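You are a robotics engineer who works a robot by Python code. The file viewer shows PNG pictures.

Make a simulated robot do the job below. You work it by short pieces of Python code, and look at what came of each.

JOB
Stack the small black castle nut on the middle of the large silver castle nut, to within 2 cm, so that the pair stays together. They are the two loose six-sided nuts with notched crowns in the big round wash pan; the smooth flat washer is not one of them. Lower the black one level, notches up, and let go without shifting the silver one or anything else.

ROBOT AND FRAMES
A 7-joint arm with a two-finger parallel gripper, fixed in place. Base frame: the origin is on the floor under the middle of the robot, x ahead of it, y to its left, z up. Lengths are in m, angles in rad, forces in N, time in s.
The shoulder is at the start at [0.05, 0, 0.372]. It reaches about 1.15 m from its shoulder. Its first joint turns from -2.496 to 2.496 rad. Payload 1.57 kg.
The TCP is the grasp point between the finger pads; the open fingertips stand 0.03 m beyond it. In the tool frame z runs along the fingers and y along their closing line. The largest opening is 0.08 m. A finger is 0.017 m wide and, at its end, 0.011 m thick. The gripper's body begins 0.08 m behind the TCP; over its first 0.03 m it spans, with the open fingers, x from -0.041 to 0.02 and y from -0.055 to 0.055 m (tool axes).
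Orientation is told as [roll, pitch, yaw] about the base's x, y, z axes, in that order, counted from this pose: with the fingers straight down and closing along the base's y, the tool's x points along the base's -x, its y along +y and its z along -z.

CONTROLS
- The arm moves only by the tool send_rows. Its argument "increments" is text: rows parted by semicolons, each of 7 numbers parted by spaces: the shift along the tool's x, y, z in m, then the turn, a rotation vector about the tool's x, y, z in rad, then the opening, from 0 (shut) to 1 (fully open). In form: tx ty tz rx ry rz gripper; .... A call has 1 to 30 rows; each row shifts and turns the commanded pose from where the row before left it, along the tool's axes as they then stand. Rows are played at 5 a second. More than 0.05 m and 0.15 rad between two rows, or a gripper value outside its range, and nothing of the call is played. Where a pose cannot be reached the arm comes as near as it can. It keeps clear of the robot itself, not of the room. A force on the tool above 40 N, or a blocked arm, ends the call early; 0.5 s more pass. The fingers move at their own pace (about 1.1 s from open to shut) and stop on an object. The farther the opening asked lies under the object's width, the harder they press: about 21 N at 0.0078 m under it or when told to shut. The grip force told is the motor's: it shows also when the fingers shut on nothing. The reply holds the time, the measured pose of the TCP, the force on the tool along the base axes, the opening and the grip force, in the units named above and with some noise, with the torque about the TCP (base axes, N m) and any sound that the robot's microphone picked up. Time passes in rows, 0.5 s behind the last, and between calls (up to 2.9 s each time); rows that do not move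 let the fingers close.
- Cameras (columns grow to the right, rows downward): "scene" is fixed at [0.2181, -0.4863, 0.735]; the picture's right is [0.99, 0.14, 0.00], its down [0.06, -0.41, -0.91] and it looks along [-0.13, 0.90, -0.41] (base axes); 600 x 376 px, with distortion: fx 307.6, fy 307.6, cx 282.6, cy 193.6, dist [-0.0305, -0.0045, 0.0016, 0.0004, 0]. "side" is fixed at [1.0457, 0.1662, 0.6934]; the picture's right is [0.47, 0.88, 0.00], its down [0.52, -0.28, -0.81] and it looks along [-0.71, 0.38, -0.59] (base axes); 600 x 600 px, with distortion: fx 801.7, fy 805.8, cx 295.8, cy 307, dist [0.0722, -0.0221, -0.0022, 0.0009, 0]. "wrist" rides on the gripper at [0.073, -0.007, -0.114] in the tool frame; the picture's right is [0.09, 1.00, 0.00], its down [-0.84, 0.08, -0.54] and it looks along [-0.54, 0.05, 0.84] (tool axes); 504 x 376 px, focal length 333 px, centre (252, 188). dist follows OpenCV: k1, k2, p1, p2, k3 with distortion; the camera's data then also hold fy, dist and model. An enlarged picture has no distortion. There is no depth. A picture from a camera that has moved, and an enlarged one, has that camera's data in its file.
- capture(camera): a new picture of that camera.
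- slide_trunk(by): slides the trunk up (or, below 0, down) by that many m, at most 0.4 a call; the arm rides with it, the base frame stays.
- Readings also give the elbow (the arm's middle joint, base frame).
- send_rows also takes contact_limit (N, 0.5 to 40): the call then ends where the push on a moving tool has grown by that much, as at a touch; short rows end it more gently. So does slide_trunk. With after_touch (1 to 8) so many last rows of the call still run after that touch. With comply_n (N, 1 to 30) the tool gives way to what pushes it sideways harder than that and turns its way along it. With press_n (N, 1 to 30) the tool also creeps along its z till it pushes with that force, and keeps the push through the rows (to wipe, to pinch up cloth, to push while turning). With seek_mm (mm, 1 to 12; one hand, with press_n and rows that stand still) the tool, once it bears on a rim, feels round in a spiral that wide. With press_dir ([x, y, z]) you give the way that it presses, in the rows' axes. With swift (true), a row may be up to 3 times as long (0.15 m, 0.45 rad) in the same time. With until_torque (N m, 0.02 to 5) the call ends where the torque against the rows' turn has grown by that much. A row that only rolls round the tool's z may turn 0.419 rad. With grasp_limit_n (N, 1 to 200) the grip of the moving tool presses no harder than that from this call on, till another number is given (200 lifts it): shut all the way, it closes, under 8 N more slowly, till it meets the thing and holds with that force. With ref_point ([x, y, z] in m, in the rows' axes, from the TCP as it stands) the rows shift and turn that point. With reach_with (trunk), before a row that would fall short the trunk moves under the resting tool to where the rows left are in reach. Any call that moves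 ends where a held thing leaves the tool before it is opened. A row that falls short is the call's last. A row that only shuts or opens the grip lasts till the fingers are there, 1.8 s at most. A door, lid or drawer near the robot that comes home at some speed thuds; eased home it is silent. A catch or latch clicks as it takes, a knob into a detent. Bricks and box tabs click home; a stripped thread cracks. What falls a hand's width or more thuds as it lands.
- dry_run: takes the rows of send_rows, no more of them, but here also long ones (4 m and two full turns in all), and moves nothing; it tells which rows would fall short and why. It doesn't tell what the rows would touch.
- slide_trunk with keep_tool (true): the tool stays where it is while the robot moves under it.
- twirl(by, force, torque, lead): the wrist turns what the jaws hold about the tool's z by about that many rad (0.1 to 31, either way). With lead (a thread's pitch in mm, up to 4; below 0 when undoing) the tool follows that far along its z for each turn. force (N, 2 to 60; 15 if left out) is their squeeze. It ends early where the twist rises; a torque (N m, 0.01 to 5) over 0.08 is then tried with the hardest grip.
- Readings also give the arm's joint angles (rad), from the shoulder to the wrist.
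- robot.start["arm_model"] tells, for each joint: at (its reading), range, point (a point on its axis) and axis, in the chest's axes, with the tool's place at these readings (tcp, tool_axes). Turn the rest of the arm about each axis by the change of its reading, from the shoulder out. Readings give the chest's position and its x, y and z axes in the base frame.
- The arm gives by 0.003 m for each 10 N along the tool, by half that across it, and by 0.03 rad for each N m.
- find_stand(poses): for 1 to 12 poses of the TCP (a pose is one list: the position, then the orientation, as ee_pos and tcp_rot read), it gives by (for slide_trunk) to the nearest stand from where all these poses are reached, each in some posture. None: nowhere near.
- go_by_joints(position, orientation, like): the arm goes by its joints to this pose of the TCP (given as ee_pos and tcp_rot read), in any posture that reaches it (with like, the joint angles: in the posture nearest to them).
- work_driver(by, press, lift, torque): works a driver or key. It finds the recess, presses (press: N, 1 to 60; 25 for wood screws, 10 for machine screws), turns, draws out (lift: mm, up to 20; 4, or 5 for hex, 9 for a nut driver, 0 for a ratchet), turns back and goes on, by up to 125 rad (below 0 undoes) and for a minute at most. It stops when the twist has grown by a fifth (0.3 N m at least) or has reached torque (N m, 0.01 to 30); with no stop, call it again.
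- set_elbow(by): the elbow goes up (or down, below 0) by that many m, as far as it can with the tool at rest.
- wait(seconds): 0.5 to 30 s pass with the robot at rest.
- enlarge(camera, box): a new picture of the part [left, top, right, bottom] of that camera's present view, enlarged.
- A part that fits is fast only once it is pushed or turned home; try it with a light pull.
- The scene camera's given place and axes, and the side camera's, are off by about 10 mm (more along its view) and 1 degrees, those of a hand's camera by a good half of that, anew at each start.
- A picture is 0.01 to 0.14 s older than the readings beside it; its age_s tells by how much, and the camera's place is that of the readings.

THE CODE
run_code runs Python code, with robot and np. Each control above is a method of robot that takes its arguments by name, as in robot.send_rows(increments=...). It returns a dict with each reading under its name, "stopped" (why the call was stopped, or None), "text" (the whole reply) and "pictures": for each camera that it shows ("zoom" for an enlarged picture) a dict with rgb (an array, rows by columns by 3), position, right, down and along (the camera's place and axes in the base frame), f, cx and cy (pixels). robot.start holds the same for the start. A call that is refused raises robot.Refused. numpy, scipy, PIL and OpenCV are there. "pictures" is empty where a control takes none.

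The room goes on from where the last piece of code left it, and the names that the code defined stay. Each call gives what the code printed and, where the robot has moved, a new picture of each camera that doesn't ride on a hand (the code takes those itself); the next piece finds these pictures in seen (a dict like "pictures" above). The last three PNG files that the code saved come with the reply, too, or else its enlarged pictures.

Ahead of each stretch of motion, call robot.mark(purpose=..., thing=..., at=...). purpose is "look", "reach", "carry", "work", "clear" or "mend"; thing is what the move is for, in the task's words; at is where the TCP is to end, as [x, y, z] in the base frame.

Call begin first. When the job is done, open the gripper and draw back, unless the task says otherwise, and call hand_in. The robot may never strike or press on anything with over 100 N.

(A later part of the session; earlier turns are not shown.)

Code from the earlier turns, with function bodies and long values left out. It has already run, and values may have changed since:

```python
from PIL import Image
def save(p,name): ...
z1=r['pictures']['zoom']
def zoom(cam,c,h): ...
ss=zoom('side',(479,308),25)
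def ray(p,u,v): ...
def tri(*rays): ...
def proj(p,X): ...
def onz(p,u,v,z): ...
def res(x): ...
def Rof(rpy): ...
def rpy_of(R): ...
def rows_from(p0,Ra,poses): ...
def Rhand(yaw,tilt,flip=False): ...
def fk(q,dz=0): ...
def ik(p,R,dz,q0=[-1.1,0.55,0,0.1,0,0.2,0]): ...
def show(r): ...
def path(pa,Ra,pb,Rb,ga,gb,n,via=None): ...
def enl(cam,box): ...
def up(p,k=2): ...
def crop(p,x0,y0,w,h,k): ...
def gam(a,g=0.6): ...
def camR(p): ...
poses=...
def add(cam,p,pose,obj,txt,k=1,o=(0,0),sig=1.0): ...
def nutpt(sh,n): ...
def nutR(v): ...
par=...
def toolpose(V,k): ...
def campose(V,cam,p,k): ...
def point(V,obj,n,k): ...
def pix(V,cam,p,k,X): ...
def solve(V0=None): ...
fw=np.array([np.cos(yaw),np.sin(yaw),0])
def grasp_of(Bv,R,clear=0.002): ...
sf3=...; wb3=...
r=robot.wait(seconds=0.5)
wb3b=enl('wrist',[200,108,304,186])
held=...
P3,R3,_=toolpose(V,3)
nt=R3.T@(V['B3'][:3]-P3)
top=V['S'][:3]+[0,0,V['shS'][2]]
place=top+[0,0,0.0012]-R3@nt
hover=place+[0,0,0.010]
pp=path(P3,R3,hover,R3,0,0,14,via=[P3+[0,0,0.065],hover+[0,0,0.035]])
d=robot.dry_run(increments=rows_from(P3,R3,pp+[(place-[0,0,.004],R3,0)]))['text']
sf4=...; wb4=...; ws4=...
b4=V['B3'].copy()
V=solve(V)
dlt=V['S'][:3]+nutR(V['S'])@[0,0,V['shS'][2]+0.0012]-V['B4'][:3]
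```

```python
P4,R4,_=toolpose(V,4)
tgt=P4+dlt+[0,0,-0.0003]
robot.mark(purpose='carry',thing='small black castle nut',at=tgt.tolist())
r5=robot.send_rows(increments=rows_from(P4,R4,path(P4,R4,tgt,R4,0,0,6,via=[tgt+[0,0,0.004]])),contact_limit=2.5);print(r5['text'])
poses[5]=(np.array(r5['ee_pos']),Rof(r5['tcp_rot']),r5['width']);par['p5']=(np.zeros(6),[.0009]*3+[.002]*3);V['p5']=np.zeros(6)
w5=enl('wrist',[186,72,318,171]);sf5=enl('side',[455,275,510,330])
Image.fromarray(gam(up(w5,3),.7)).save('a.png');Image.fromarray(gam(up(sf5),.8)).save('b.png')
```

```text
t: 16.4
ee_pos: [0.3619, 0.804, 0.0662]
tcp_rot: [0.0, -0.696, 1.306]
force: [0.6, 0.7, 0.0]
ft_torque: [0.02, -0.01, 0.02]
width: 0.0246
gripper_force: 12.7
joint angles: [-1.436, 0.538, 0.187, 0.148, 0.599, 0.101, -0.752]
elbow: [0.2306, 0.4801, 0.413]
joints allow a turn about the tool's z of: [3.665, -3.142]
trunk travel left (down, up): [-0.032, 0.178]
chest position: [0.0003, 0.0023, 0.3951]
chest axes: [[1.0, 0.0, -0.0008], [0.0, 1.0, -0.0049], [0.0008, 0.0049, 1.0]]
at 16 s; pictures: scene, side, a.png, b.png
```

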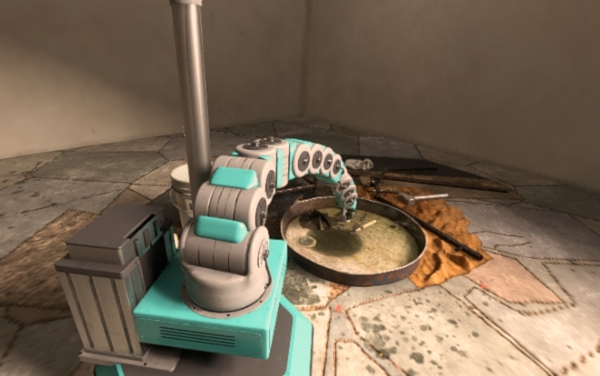

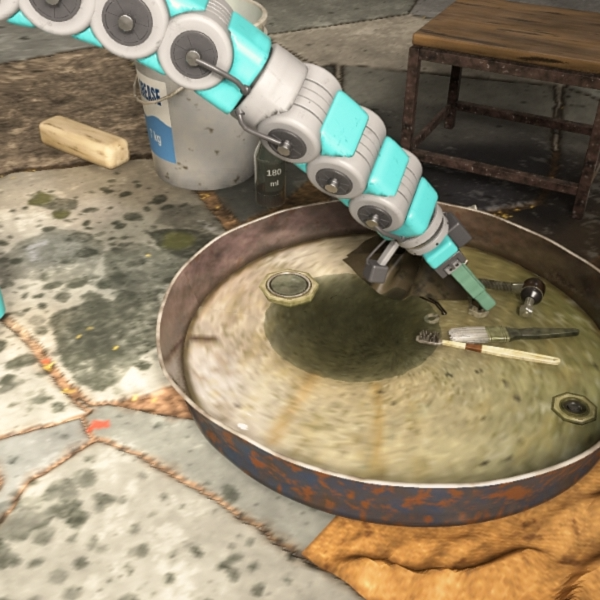

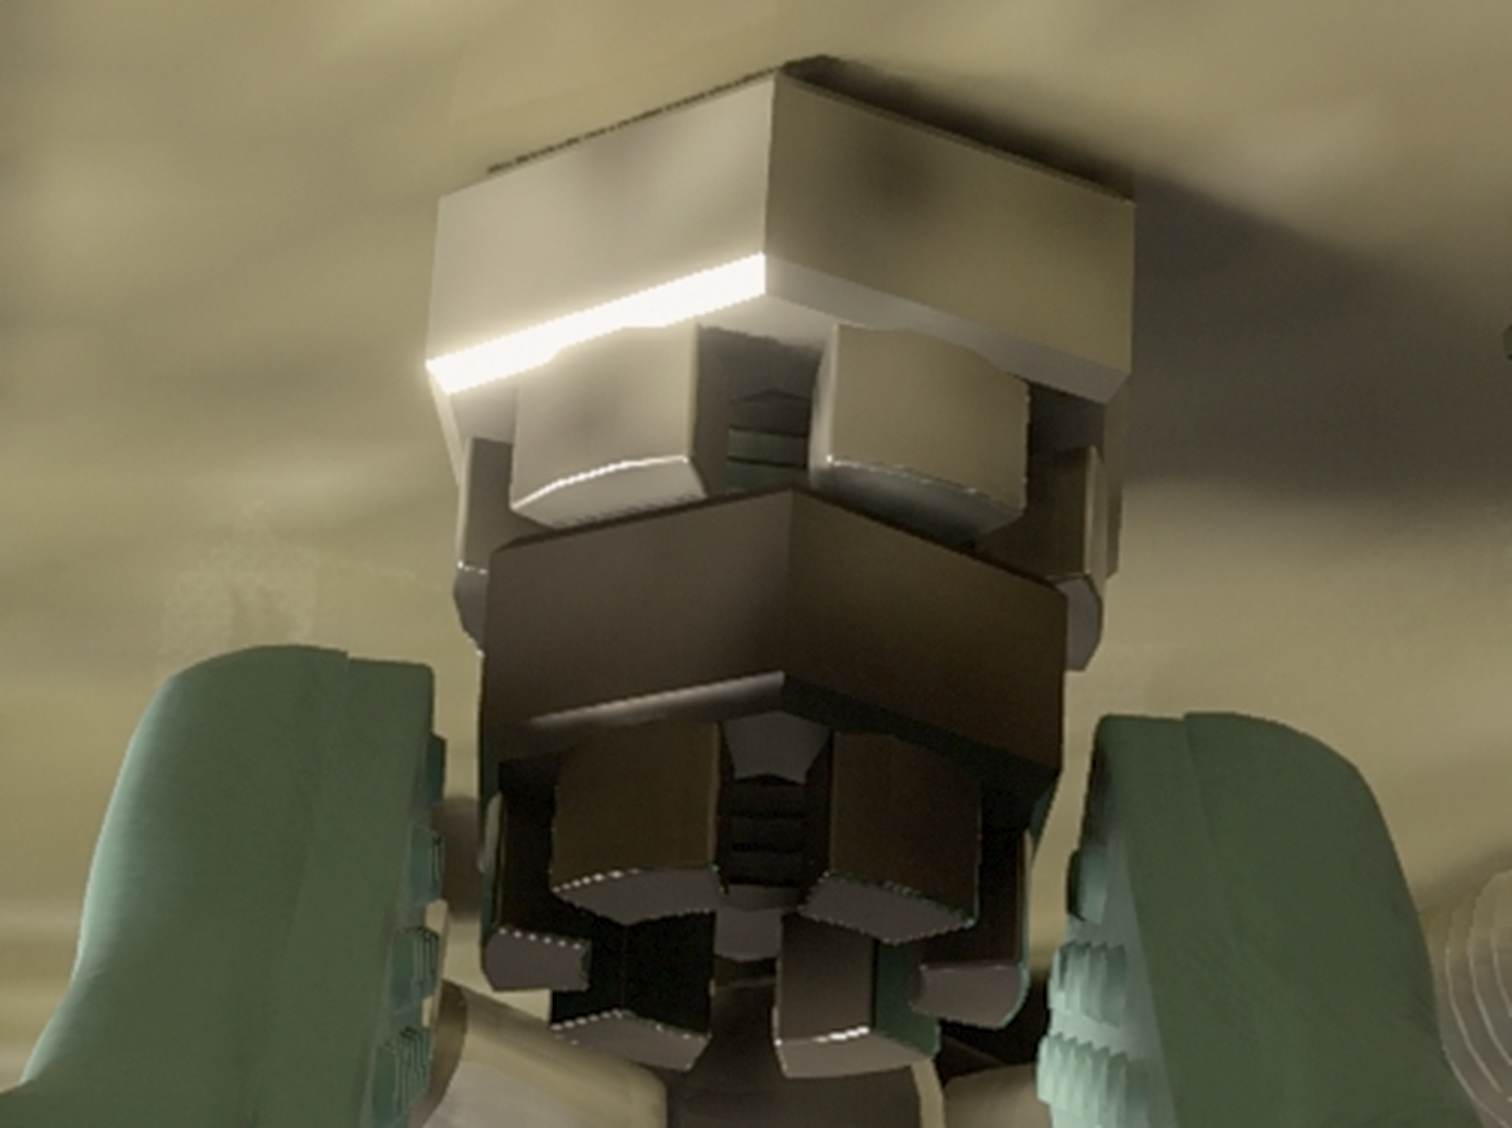

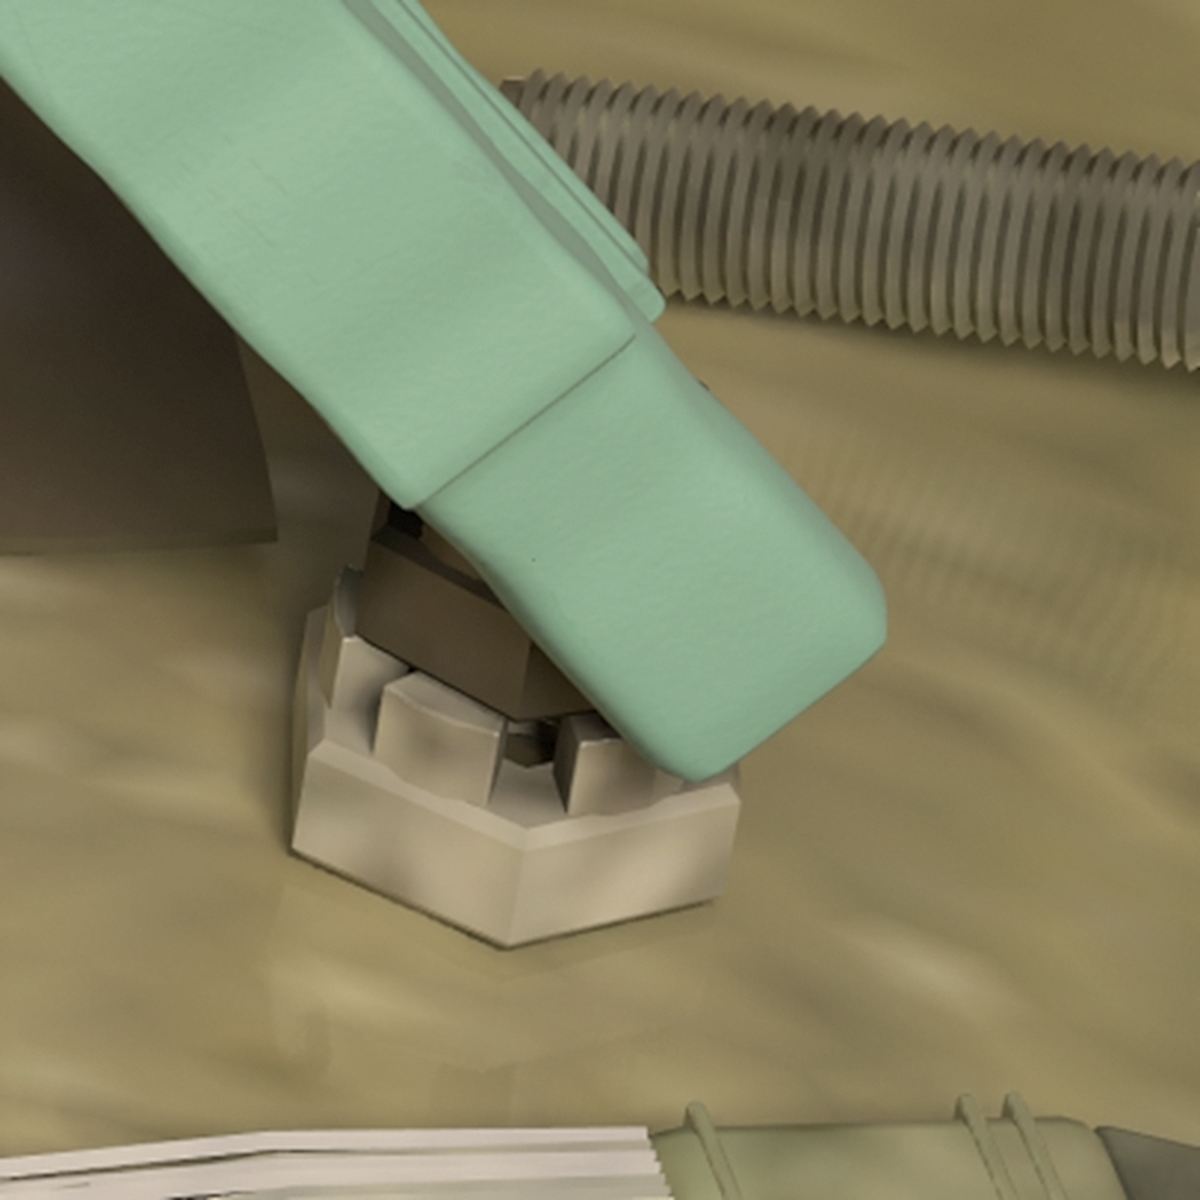

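```python
b5=V['B4'].copy();b5[:3]+=dlt
par['B5']=(b5,[.01,.01,.01,.02,.02,.05]);V['B5']=b5.copy()
add('wrist',w5,5,'B5','L4 793 491;U4 783 672;L5 492 553;L3 1068 596;U3 1062 770;O4- 716 864;O4+ 553 890;O3+ 828 872;O3- 978 920;O0- 551 1028;O0+ 687 1069;I0- 620 1012;O1- 788 1076;O1+ 935 1056;I1- 778 1042;I1+ 870 1030',3)
add('wrist',w5,5,'S','L4 776 75;U4 764 253;L5 440 200;U5 426 366;L3 1135 205;U3 1130 372;O4- 689 459;O4+ 510 508;O3+ 828 459;O3- 1024 514;O5- 458 567;O2+ 1087 573;O2- 1084 670',3)
add('side',sf5,5,'F','F+- 667 307',2,sig=2)
add('side',sf5,None,'B5','L4 354 630;L5 518 720;U4 371 538',2,sig=1)
V=solve(V)
print('black lower edge minus silver top',V['B5'][:3]-(V['S'][:3]+nutR(V['S'])@[0,0,V['shS'][2]]))
```

```text
rms 0.8183983013968098 [('wrist', 4, 'S', 'I3-', np.float64(3.3)), ('side', None, 'B', 'O4-', np.float64(2.5)), ('wrist', 1, 'B', 'I4+', np.float64(2.4)), ('wrist', 2, 'B', 'O3+', np.float64(2.3)), ('wrist', 1, 'B', 'I3-', np.float64(2.1))]
side [-0.0036 -0.0013  0.0005 -0.0039  0.0007 -0.0051] +- [0.0029 0.0021 0.0033 0.0022 0.0031 0.003 ]
scene [ 0.0024 -0.0044  0.0154 -0.0076  0.0151 -0.0139] +- [0.0061 0.0044 0.004  0.0025 0.0037 0.0042]
wrist [ 0.0001  0.0005  0.0065 -0.0038 -0.0022  0.0124] +- [0.0004 0.0006 0.0007 0.0035 0.0027 0.0023]
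B [ 0.4806  0.736   0.0208 -0.0003  0.0062  0.2623] +- [0.0004 0.0005 0.0005 0.0035 0.0034 0.0027]
S [ 0.365   0.8171  0.0212 -0.0028  0.0036  0.3847] +- [0.0005 0.0006 0.0005 0.0035 0.0031 0.0026]
shB [0.0127 0.0073 0.0139 0.0104 0.0067 0.3204] +- [0.     0.     0.     0.     0.     0.0013]
shS [0.0156 0.0074 0.0139 0.0128 0.0082 0.3192] +- [0.     0.     0.     0.     0.     0.0015]
T0 [0.4964 0.8367 0.0244] +- [0.0006 0.0012 0.0009]
F [0.0082 0.0009 0.0303] +- [0.0001 0.0001 0.0005]
fs [-0.0001  0.0002  0.    ] +- [0.0028 0.0028 0.0027]
p0 [ 0.0001  0.0001  0.0001  0.0004 -0.      0.0004] +- [0.0009 0.0009 0.0009 0.002  0.002  0.002 ]
p1 [-0.0005  0.0004  0.0003 -0.0008  0.0002 -0.0001] +- [0.0004 0.0004 0.0004 0.0017 0.0015 0.0016]
p2 [-0.0003 -0.0007 -0.0005  0.0007 -0.0002  0.0001] +- [0.0004 0.0004 0.0004 0.0014 0.0014 0.0014]
p3 [ 0.0004  0.0006 -0.0005 -0.0001  0.0004 -0.0002] +- [0.0004 0.0004 0.0004 0.0015 0.0015 0.0015]
B3 [ 0.4814  0.7353  0.0214 -0.0022 -0.0028  0.2595] +- [0.0004 0.0004 0.0003 0.0042 0.004  0.0038]
p4 [ 0.0001 -0.0001 -0.0003  0.     -0.0004  0.0002] +- [0.0005 0.0005 0.0004 0.0018 0.0017 0.0017]
B4 [ 0.364   0.8174  0.0459  0.0035 -0.003   0.258 ] +- [0.0004 0.0006 0.0005 0.0046 0.0042 0.004 ]
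p5 [-0.0001  0.      0.0008 -0.0001  0.0008 -0.0004] +- [0.0005 0.0005 0.0004 0.0019 0.0017 0.0018]
B5 [ 0.3653  0.8169  0.0367  0.0008 -0.0011  0.2589] +- [0.0005 0.0006 0.0005 0.0053 0.005  0.0049]
black lower edge minus silver top [ 0.0002 -0.0002  0.0016]
at 16 s; pictures: none, as the robot has not moved
```

```python
P5,R5,_=toolpose(V,5)
t5=P5+[0,0,-0.0008]
robot.mark(purpose='carry',thing='small black castle nut',at=t5.tolist())
r=robot.send_rows(increments=rows_from(P5,R5,[(t5,R5,0)]*3),contact_limit=2.5);print(r['text'][:330])
robot.mark(purpose='clear',thing='small black castle nut',at=t5.tolist())
r6=robot.send_rows(increments='0 0 0 0 0 0 0.35; 0 0 0 0 0 0 0.42; 0 0 0 0 0 0 0.52');show(r6)
w6=enl('wrist',[172,62,332,182]);Image.fromarray(gam(up(w6,2),.7)).save('a.png')
```

```text
t: 17.2
ee_pos: [0.3623, 0.8039, 0.0658]
tcp_rot: [0.002, -0.701, 1.304]
force: [-0.6, 0.3, 0.8]
mean force: [-0.34, 0.02, 0.75]
ft_torque: [-0.04, -0.03, 0.01]
width: 0.0246
gripper_force: 12.9
joint angles: [-1.435, 0.538, 0.185, 0.148, 0.604, 0.099, -0.757]
elbow: [0.2295, 0.4751, 0.4131]
joints allow a turn about the tool's 
{'t': 18.6, 'ee_pos': [0.3631, 0.8033, 0.0647], 'tcp_rot': [0.005, -0.697, 1.302], 'force': [0.3, -0.1, -0.2], 'width': 0.0419, 'gripper_force': 0.1, 'joint angles': [-1.438, 0.539, 0.188, 0.145, 0.592, 0.103, -0.744], 'stopped': None, 'trunk travel left (down, up)': [-0.032, 0.178]}
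at 19 s; pictures: scene, side, a.png
```

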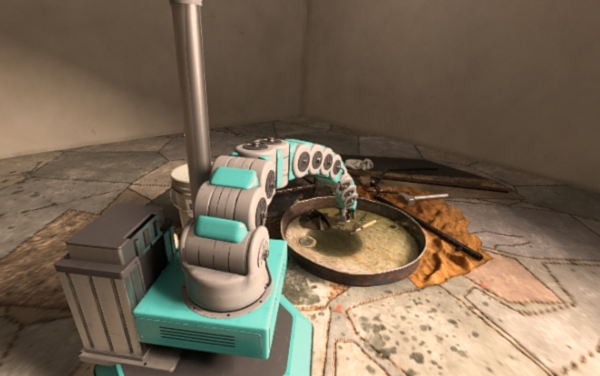

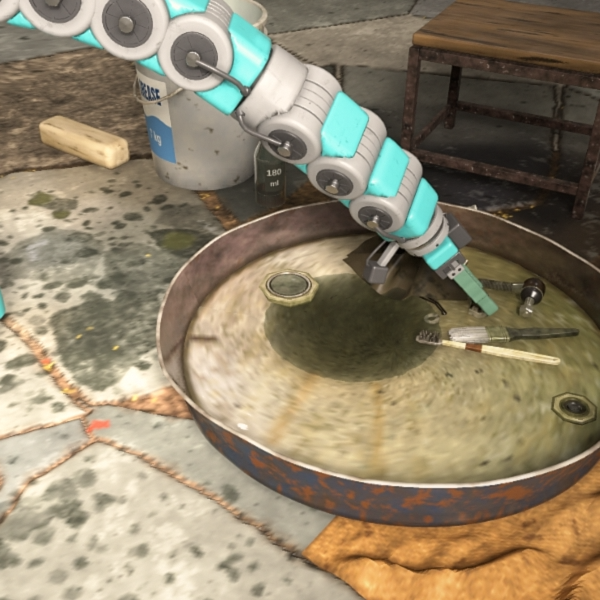

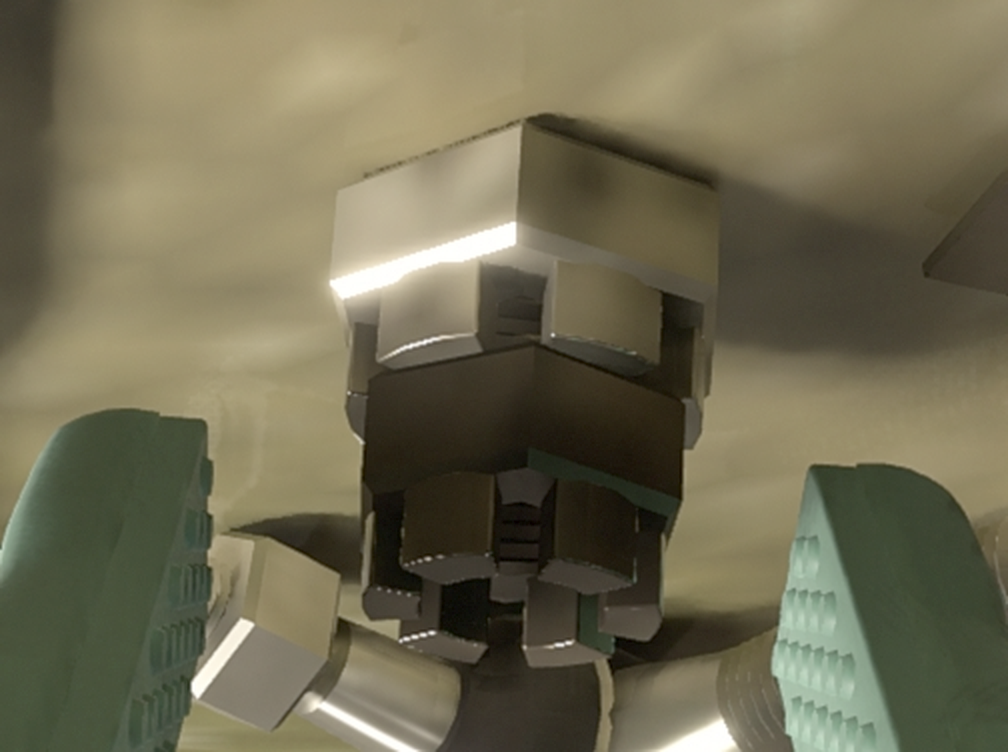

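```python
P6=np.array(r6['ee_pos']);R6=Rof(r6['tcp_rot'])
away=P6+[0,0,0.14]-0.07*fw
inc=rows_from(P6,R6,path(P6,R6,away,R6,0.52,1,9))
d=robot.dry_run(increments=inc)['text'];print(d)
if d.startswith('every'):
    robot.mark(purpose='clear',thing='small black castle nut',at=away.tolist())
    r7=robot.send_rows(increments=inc);show(r7)
    sE=zoom('side',(479,308),25);zE=enl('side',[400,240,600,440]);cE=zoom('scene',(346,218),15)
    Image.fromarray(np.hstack([ss['rgb'],sE['rgb']])).save('a.png');Image.fromarray(np.hstack([z1['rgb'],zE['rgb']])).save('b.png');save(cE,'c.png')
```

```text
every row is in reach
{'t': 20.9, 'ee_pos': [0.3456, 0.7361, 0.2061], 'tcp_rot': [0.0, -0.701, 1.306], 'force': [-1.2, 0.4, -0.1], 'width': 0.0786, 'gripper_force': 0.0, 'joint angles': [-1.36, 0.361, 0.19, 0.321, 0.588, 0.028, -0.915], 'stopped': None, 'trunk travel left (down, up)': [-0.032, 0.178]}
at 21 s; pictures: scene, side, a.png, b.png, c.png
```

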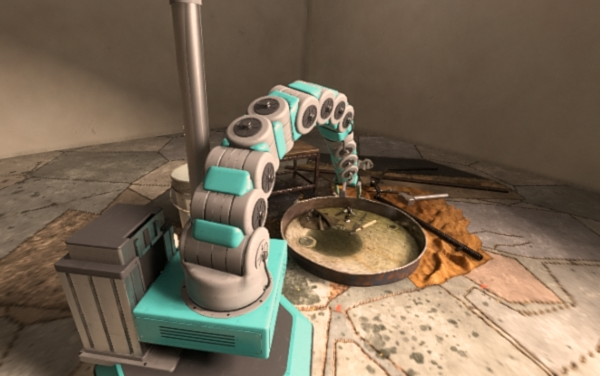

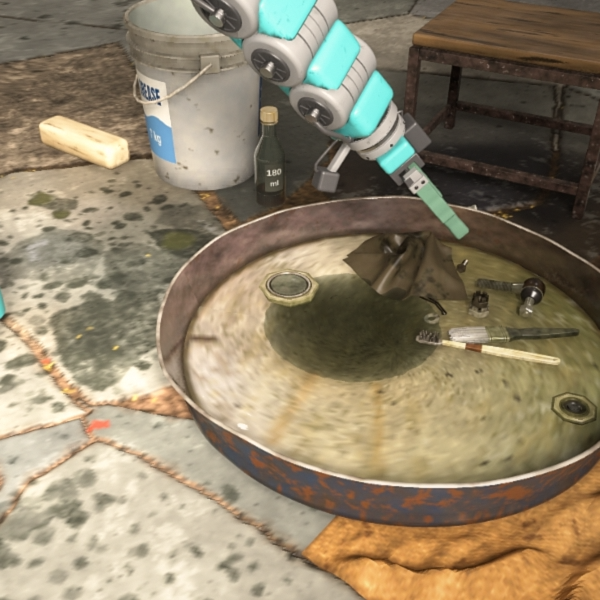

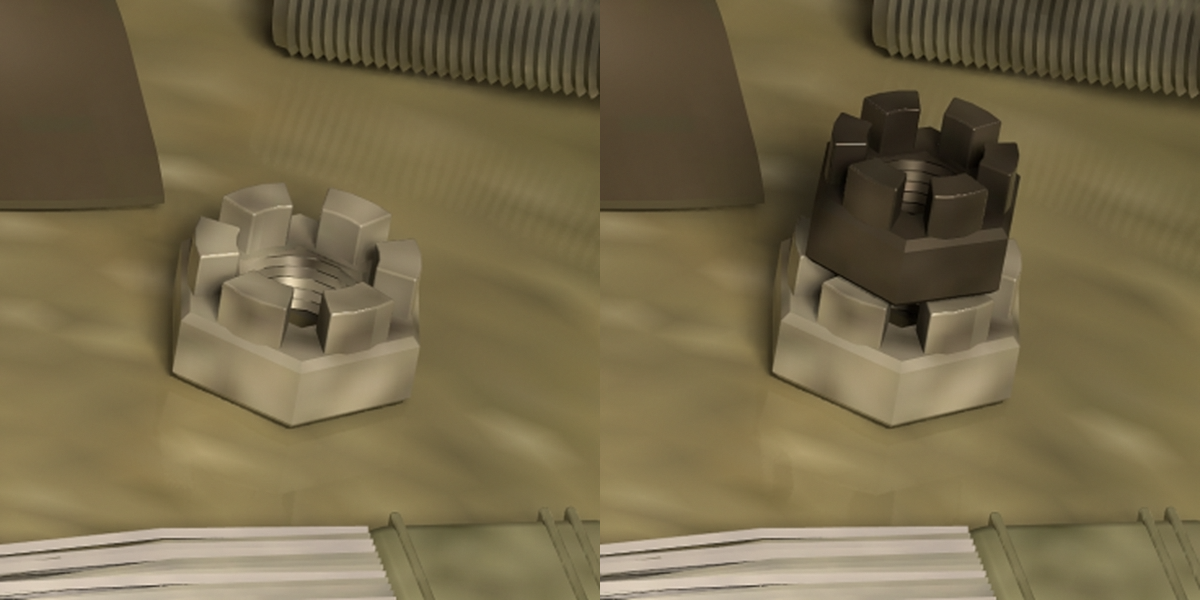

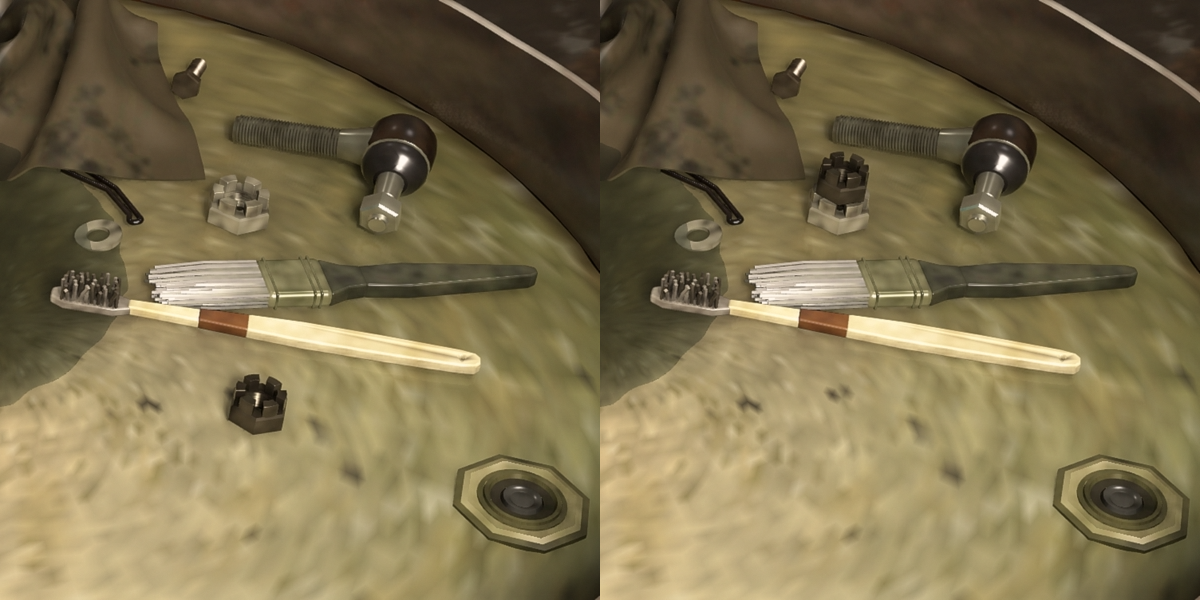

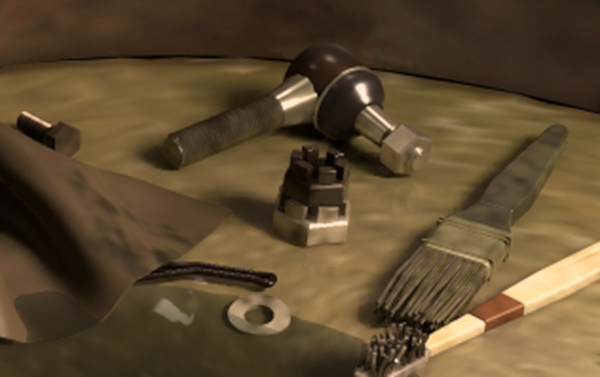

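Request:
hand_in()

```text
Handed in.
```

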